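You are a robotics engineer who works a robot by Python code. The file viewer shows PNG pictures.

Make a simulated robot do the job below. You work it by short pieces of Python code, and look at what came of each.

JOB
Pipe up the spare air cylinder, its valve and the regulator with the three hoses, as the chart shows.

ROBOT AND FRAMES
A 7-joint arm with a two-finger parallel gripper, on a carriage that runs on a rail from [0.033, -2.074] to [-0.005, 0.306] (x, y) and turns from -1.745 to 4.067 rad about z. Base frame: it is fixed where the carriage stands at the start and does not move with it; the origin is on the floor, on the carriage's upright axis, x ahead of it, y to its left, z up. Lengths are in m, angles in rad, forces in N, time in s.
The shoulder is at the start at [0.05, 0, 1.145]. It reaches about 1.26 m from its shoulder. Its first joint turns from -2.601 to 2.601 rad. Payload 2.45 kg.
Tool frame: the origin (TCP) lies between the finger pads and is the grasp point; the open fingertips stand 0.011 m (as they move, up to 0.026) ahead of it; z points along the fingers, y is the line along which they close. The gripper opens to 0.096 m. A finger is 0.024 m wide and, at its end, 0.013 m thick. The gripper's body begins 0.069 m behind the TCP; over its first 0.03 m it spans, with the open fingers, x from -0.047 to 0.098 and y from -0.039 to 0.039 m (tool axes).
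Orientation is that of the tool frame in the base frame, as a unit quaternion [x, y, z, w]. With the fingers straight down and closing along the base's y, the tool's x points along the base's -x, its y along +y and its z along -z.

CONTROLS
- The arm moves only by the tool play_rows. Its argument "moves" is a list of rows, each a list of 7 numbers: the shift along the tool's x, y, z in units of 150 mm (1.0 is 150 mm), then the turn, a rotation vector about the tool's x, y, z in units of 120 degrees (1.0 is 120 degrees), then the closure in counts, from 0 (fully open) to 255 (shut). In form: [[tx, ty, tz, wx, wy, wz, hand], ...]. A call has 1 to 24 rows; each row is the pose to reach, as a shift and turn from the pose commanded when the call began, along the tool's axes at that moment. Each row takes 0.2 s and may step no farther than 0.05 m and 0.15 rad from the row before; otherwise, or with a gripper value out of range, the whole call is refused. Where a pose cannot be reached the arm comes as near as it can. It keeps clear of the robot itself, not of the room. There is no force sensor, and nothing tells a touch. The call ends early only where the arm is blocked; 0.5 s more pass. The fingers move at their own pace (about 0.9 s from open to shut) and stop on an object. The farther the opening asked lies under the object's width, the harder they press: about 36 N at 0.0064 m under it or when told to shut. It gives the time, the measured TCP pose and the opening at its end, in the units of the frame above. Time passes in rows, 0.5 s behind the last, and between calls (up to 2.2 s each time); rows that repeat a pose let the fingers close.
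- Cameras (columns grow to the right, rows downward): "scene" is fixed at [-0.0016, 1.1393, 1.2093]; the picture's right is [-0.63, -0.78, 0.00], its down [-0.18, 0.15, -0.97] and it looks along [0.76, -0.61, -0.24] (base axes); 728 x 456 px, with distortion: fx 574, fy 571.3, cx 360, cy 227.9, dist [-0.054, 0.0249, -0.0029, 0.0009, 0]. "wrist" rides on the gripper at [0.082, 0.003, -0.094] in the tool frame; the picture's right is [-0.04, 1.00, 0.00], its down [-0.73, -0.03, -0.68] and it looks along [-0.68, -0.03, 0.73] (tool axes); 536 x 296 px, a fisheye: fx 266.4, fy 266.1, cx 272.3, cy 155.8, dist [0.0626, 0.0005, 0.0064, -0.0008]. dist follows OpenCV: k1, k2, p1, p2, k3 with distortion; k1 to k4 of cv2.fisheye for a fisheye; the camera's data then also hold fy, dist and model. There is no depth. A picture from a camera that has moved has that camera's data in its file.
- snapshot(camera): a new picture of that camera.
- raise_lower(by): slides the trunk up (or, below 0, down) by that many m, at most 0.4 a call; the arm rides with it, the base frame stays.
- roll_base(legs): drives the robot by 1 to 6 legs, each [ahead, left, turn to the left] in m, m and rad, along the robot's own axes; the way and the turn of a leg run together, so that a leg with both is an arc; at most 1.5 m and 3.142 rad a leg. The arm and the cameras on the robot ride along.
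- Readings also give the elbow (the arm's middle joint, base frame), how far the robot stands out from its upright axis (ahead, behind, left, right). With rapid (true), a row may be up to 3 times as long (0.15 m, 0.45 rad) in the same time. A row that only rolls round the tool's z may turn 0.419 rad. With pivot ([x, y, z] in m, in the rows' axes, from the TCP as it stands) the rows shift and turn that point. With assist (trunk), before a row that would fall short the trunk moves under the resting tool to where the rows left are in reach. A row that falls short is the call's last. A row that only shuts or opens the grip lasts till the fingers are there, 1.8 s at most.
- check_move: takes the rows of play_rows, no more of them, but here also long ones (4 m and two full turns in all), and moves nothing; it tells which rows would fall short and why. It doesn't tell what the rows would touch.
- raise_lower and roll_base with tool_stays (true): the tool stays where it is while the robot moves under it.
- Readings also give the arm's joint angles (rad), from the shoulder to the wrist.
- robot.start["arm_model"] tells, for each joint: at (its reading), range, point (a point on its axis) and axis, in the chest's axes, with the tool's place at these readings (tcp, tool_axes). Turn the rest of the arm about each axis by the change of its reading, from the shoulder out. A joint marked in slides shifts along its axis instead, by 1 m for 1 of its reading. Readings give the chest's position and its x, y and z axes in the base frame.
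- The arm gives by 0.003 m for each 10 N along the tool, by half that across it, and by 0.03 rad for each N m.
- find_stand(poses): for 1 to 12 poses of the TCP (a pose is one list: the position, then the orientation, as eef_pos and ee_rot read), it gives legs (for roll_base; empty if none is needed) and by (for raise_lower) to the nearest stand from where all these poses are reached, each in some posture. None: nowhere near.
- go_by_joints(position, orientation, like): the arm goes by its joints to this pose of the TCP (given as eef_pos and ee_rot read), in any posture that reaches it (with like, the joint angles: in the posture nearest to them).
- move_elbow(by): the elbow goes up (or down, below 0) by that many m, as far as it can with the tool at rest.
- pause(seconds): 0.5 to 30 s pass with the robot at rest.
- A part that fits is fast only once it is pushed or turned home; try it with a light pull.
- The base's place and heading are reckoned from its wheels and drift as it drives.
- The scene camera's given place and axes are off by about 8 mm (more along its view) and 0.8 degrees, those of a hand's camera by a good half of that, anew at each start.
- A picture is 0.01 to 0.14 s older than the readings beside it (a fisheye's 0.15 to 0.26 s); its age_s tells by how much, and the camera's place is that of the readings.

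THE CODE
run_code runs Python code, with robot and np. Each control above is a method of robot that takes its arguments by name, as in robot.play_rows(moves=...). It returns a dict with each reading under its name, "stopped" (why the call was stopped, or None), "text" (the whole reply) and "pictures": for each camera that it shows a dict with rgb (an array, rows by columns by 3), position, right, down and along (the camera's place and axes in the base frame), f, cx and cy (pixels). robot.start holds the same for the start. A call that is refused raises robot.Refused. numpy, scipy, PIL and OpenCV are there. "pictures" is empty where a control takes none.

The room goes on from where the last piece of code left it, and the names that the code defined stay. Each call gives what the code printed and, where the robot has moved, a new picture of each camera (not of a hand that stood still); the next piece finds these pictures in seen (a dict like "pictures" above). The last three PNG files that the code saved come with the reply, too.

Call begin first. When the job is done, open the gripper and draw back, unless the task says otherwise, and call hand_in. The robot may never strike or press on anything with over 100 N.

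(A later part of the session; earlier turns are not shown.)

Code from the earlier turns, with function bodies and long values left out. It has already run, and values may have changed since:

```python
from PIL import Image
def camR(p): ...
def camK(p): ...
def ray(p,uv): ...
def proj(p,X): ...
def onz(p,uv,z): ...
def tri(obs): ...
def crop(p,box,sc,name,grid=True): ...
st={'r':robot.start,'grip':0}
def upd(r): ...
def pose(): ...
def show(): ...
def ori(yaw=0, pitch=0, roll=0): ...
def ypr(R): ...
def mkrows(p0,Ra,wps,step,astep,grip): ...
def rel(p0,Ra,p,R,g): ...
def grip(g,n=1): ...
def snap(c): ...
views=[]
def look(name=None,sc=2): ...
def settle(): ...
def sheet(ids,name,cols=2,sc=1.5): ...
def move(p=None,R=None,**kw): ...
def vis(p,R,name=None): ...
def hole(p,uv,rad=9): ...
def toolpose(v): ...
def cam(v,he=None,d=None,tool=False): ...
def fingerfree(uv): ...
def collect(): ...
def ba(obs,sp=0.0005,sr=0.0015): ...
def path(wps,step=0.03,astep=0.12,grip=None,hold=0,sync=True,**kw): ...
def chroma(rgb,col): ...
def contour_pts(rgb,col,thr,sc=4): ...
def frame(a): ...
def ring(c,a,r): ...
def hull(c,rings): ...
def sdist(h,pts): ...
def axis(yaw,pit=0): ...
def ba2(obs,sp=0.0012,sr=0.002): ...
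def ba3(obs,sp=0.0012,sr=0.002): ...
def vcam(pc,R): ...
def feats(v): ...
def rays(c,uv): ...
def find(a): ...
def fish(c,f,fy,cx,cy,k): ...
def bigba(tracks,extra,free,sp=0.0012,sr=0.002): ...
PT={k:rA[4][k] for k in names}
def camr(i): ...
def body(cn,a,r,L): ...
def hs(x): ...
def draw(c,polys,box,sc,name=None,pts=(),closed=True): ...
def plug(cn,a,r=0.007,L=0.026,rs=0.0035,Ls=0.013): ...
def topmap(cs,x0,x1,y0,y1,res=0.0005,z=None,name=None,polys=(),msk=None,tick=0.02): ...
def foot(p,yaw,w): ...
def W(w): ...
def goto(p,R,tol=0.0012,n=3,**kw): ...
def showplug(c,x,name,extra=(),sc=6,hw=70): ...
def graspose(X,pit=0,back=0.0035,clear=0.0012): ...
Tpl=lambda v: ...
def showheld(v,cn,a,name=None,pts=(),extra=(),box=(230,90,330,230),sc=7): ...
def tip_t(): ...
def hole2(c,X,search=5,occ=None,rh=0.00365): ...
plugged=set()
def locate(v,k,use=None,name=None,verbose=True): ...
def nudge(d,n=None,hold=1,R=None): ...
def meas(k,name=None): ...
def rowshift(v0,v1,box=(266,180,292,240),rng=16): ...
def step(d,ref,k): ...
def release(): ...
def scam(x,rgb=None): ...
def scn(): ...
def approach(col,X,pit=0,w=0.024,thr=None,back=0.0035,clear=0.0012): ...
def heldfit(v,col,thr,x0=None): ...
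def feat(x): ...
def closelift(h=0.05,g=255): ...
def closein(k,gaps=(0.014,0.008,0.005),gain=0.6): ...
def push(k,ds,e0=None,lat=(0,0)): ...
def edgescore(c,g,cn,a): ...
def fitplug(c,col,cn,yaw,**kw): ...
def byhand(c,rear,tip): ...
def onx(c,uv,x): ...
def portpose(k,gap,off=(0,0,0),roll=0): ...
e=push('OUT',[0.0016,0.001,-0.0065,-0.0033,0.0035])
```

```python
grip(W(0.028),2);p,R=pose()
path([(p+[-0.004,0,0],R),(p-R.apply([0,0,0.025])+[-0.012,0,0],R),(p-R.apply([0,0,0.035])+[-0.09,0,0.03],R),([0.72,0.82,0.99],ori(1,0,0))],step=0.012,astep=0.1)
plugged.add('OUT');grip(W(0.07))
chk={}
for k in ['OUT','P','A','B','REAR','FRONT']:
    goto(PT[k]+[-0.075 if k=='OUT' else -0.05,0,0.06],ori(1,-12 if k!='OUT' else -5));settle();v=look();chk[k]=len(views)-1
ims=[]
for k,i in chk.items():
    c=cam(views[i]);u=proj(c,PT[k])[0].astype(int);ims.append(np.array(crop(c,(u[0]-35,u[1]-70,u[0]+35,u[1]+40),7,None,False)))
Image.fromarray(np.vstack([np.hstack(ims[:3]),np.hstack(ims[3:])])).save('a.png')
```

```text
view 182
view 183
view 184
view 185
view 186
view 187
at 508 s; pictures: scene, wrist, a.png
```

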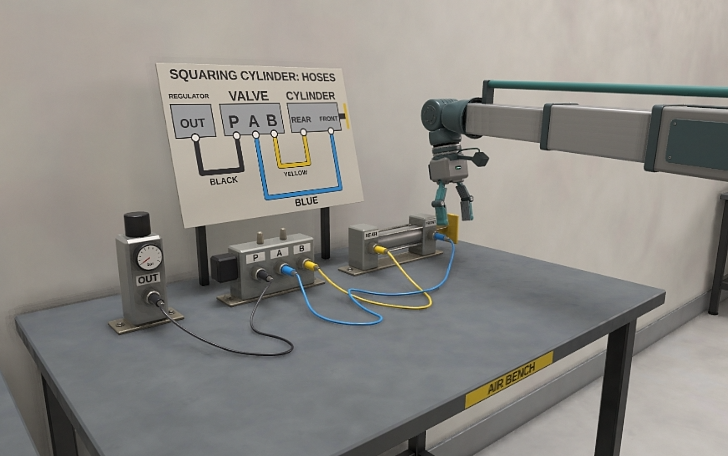

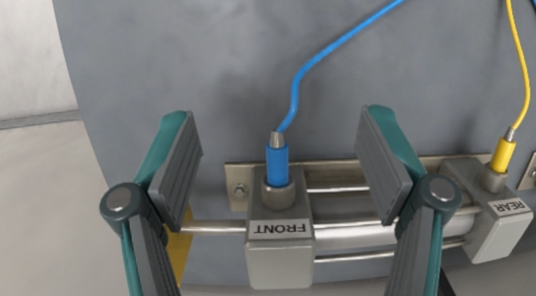

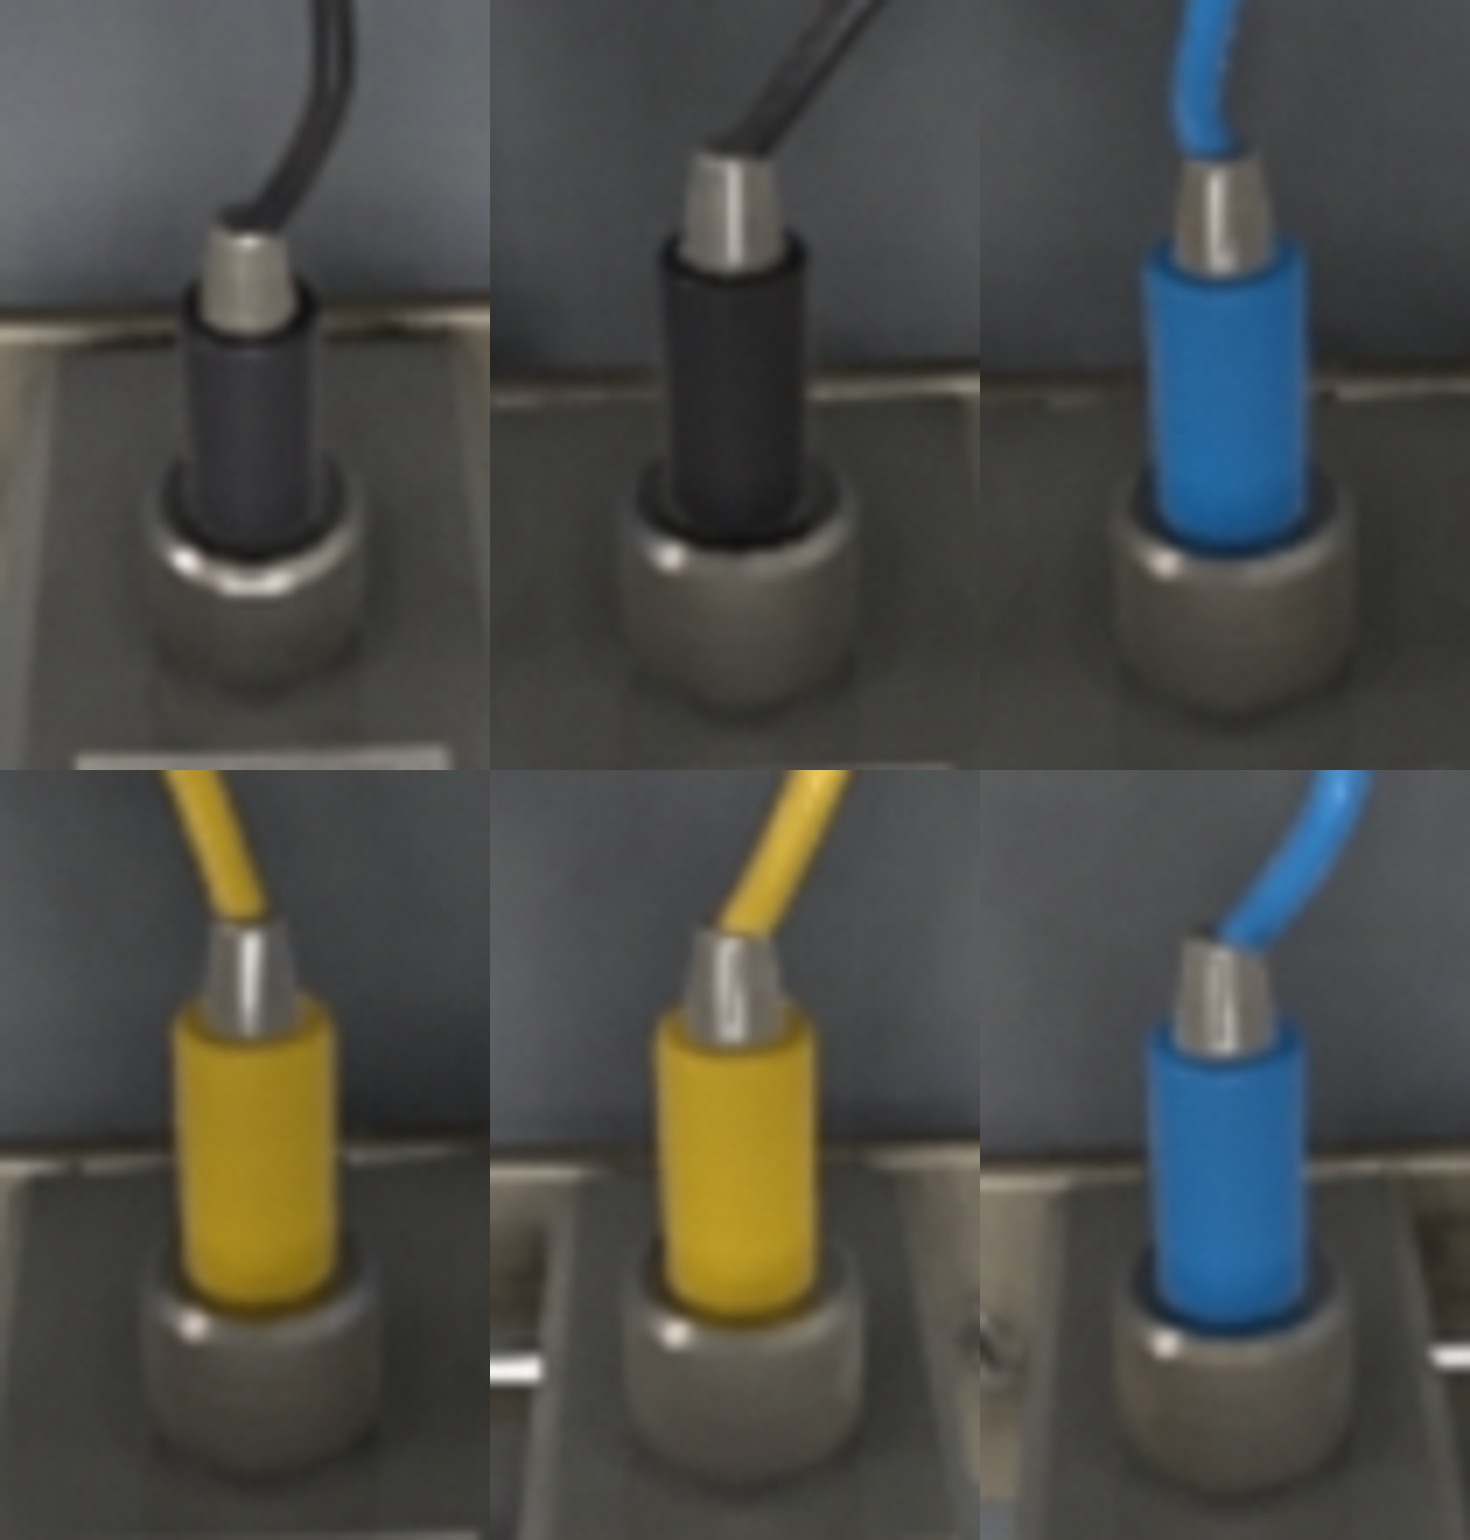

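```python
path([([0.74,0.22,1.03],ori(0,0)),([0.62,0.28,1.15],ori(0,0))],step=0.025)
grip(0,1);upd(robot.pause(seconds=2));show()
crop(scn(),(90,50,480,380),4,'a.png',False)
```

```text
t 513.4 p [0.6178 0.2781 1.1487] ypr [ 0.23 -0.23  0.  ] w 0.0955 q [0.005, 1.939, 0.077, 0.077, -0.002, -1.943, -0.01]
at 513 s; pictures: scene, wrist, a.png
```

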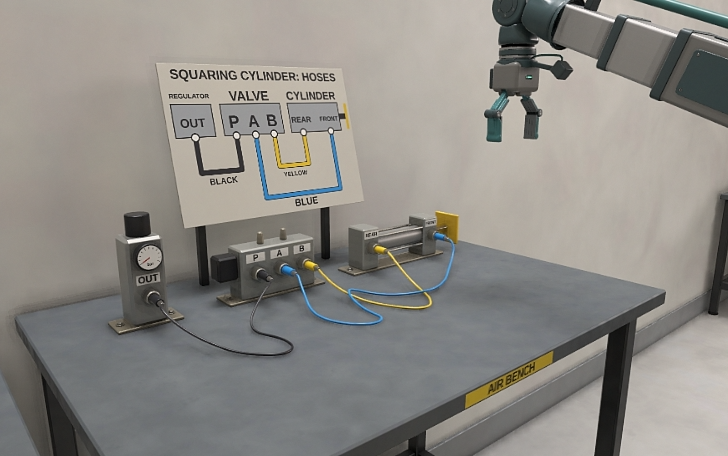

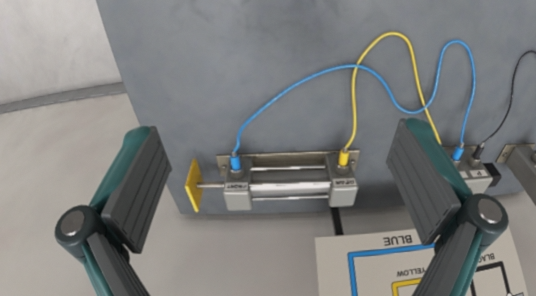

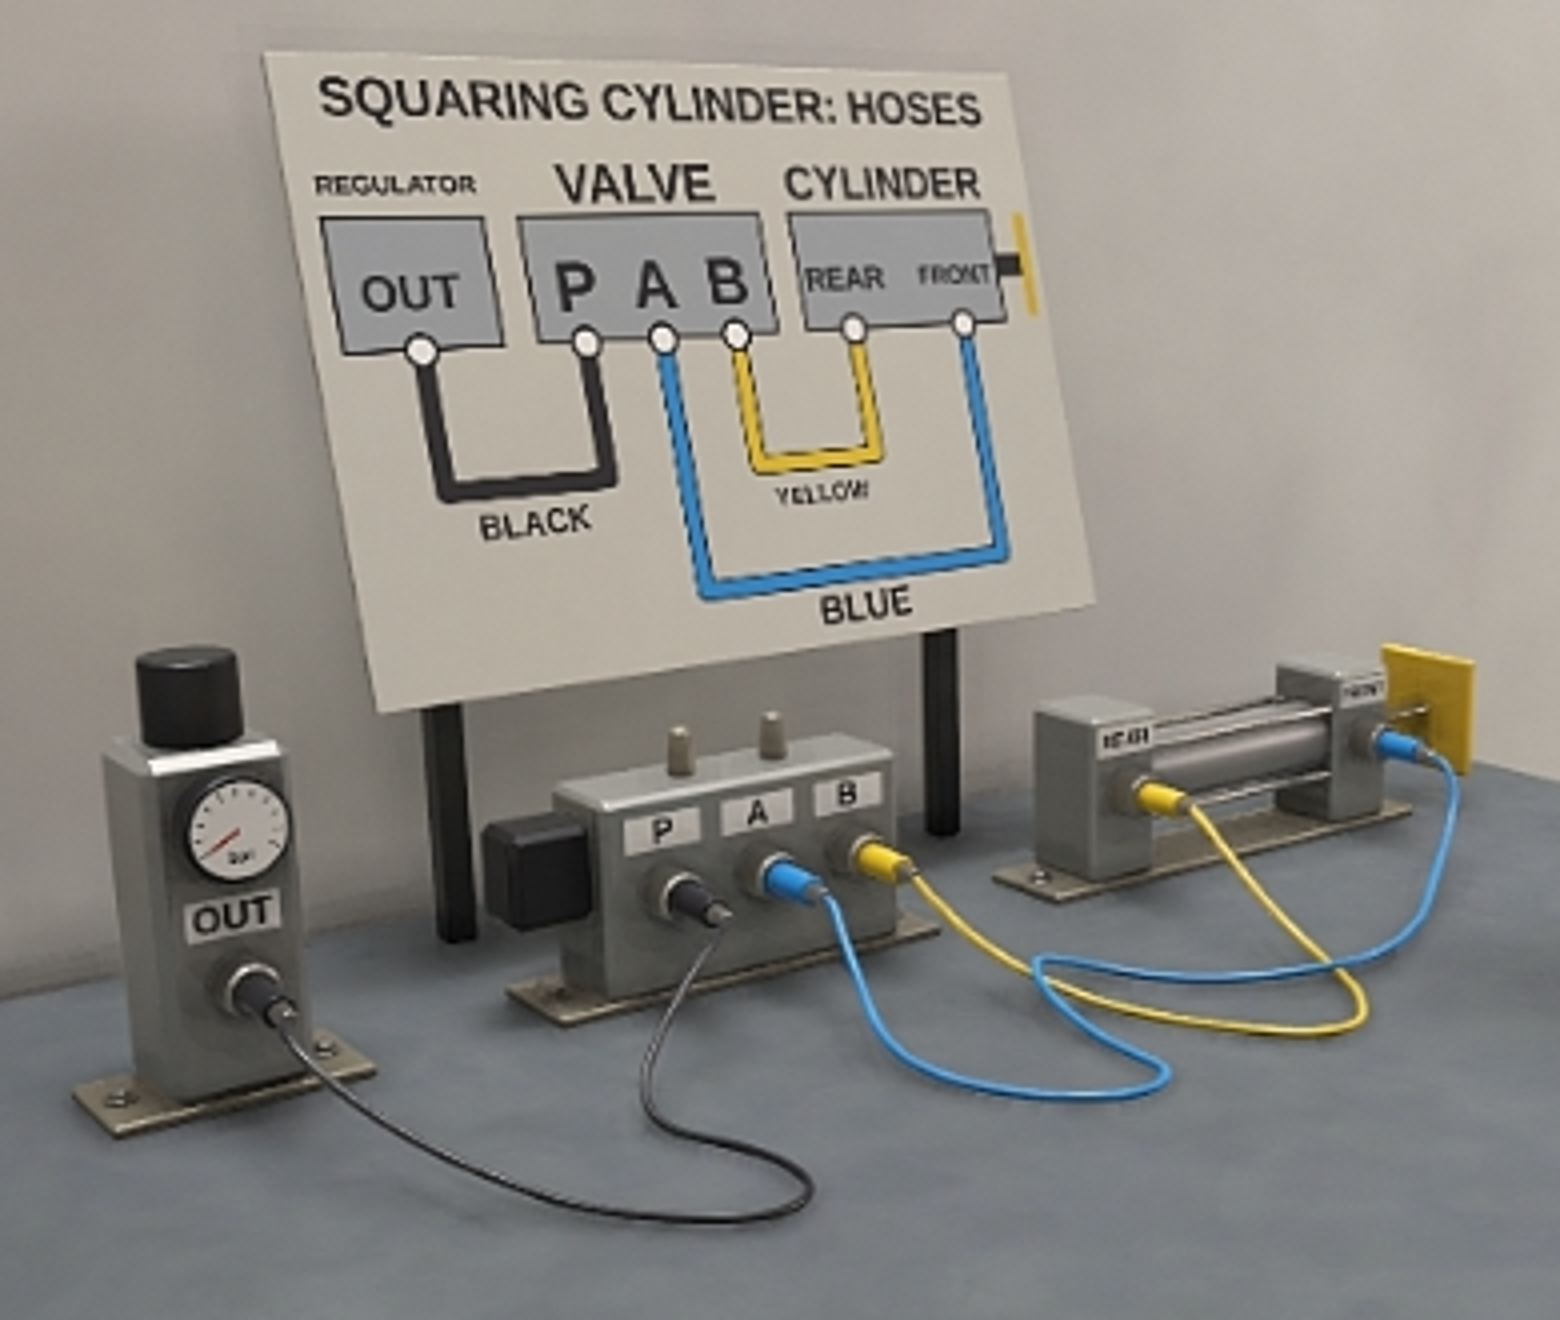

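Request:
hand_in()

```text
Handed in.
```

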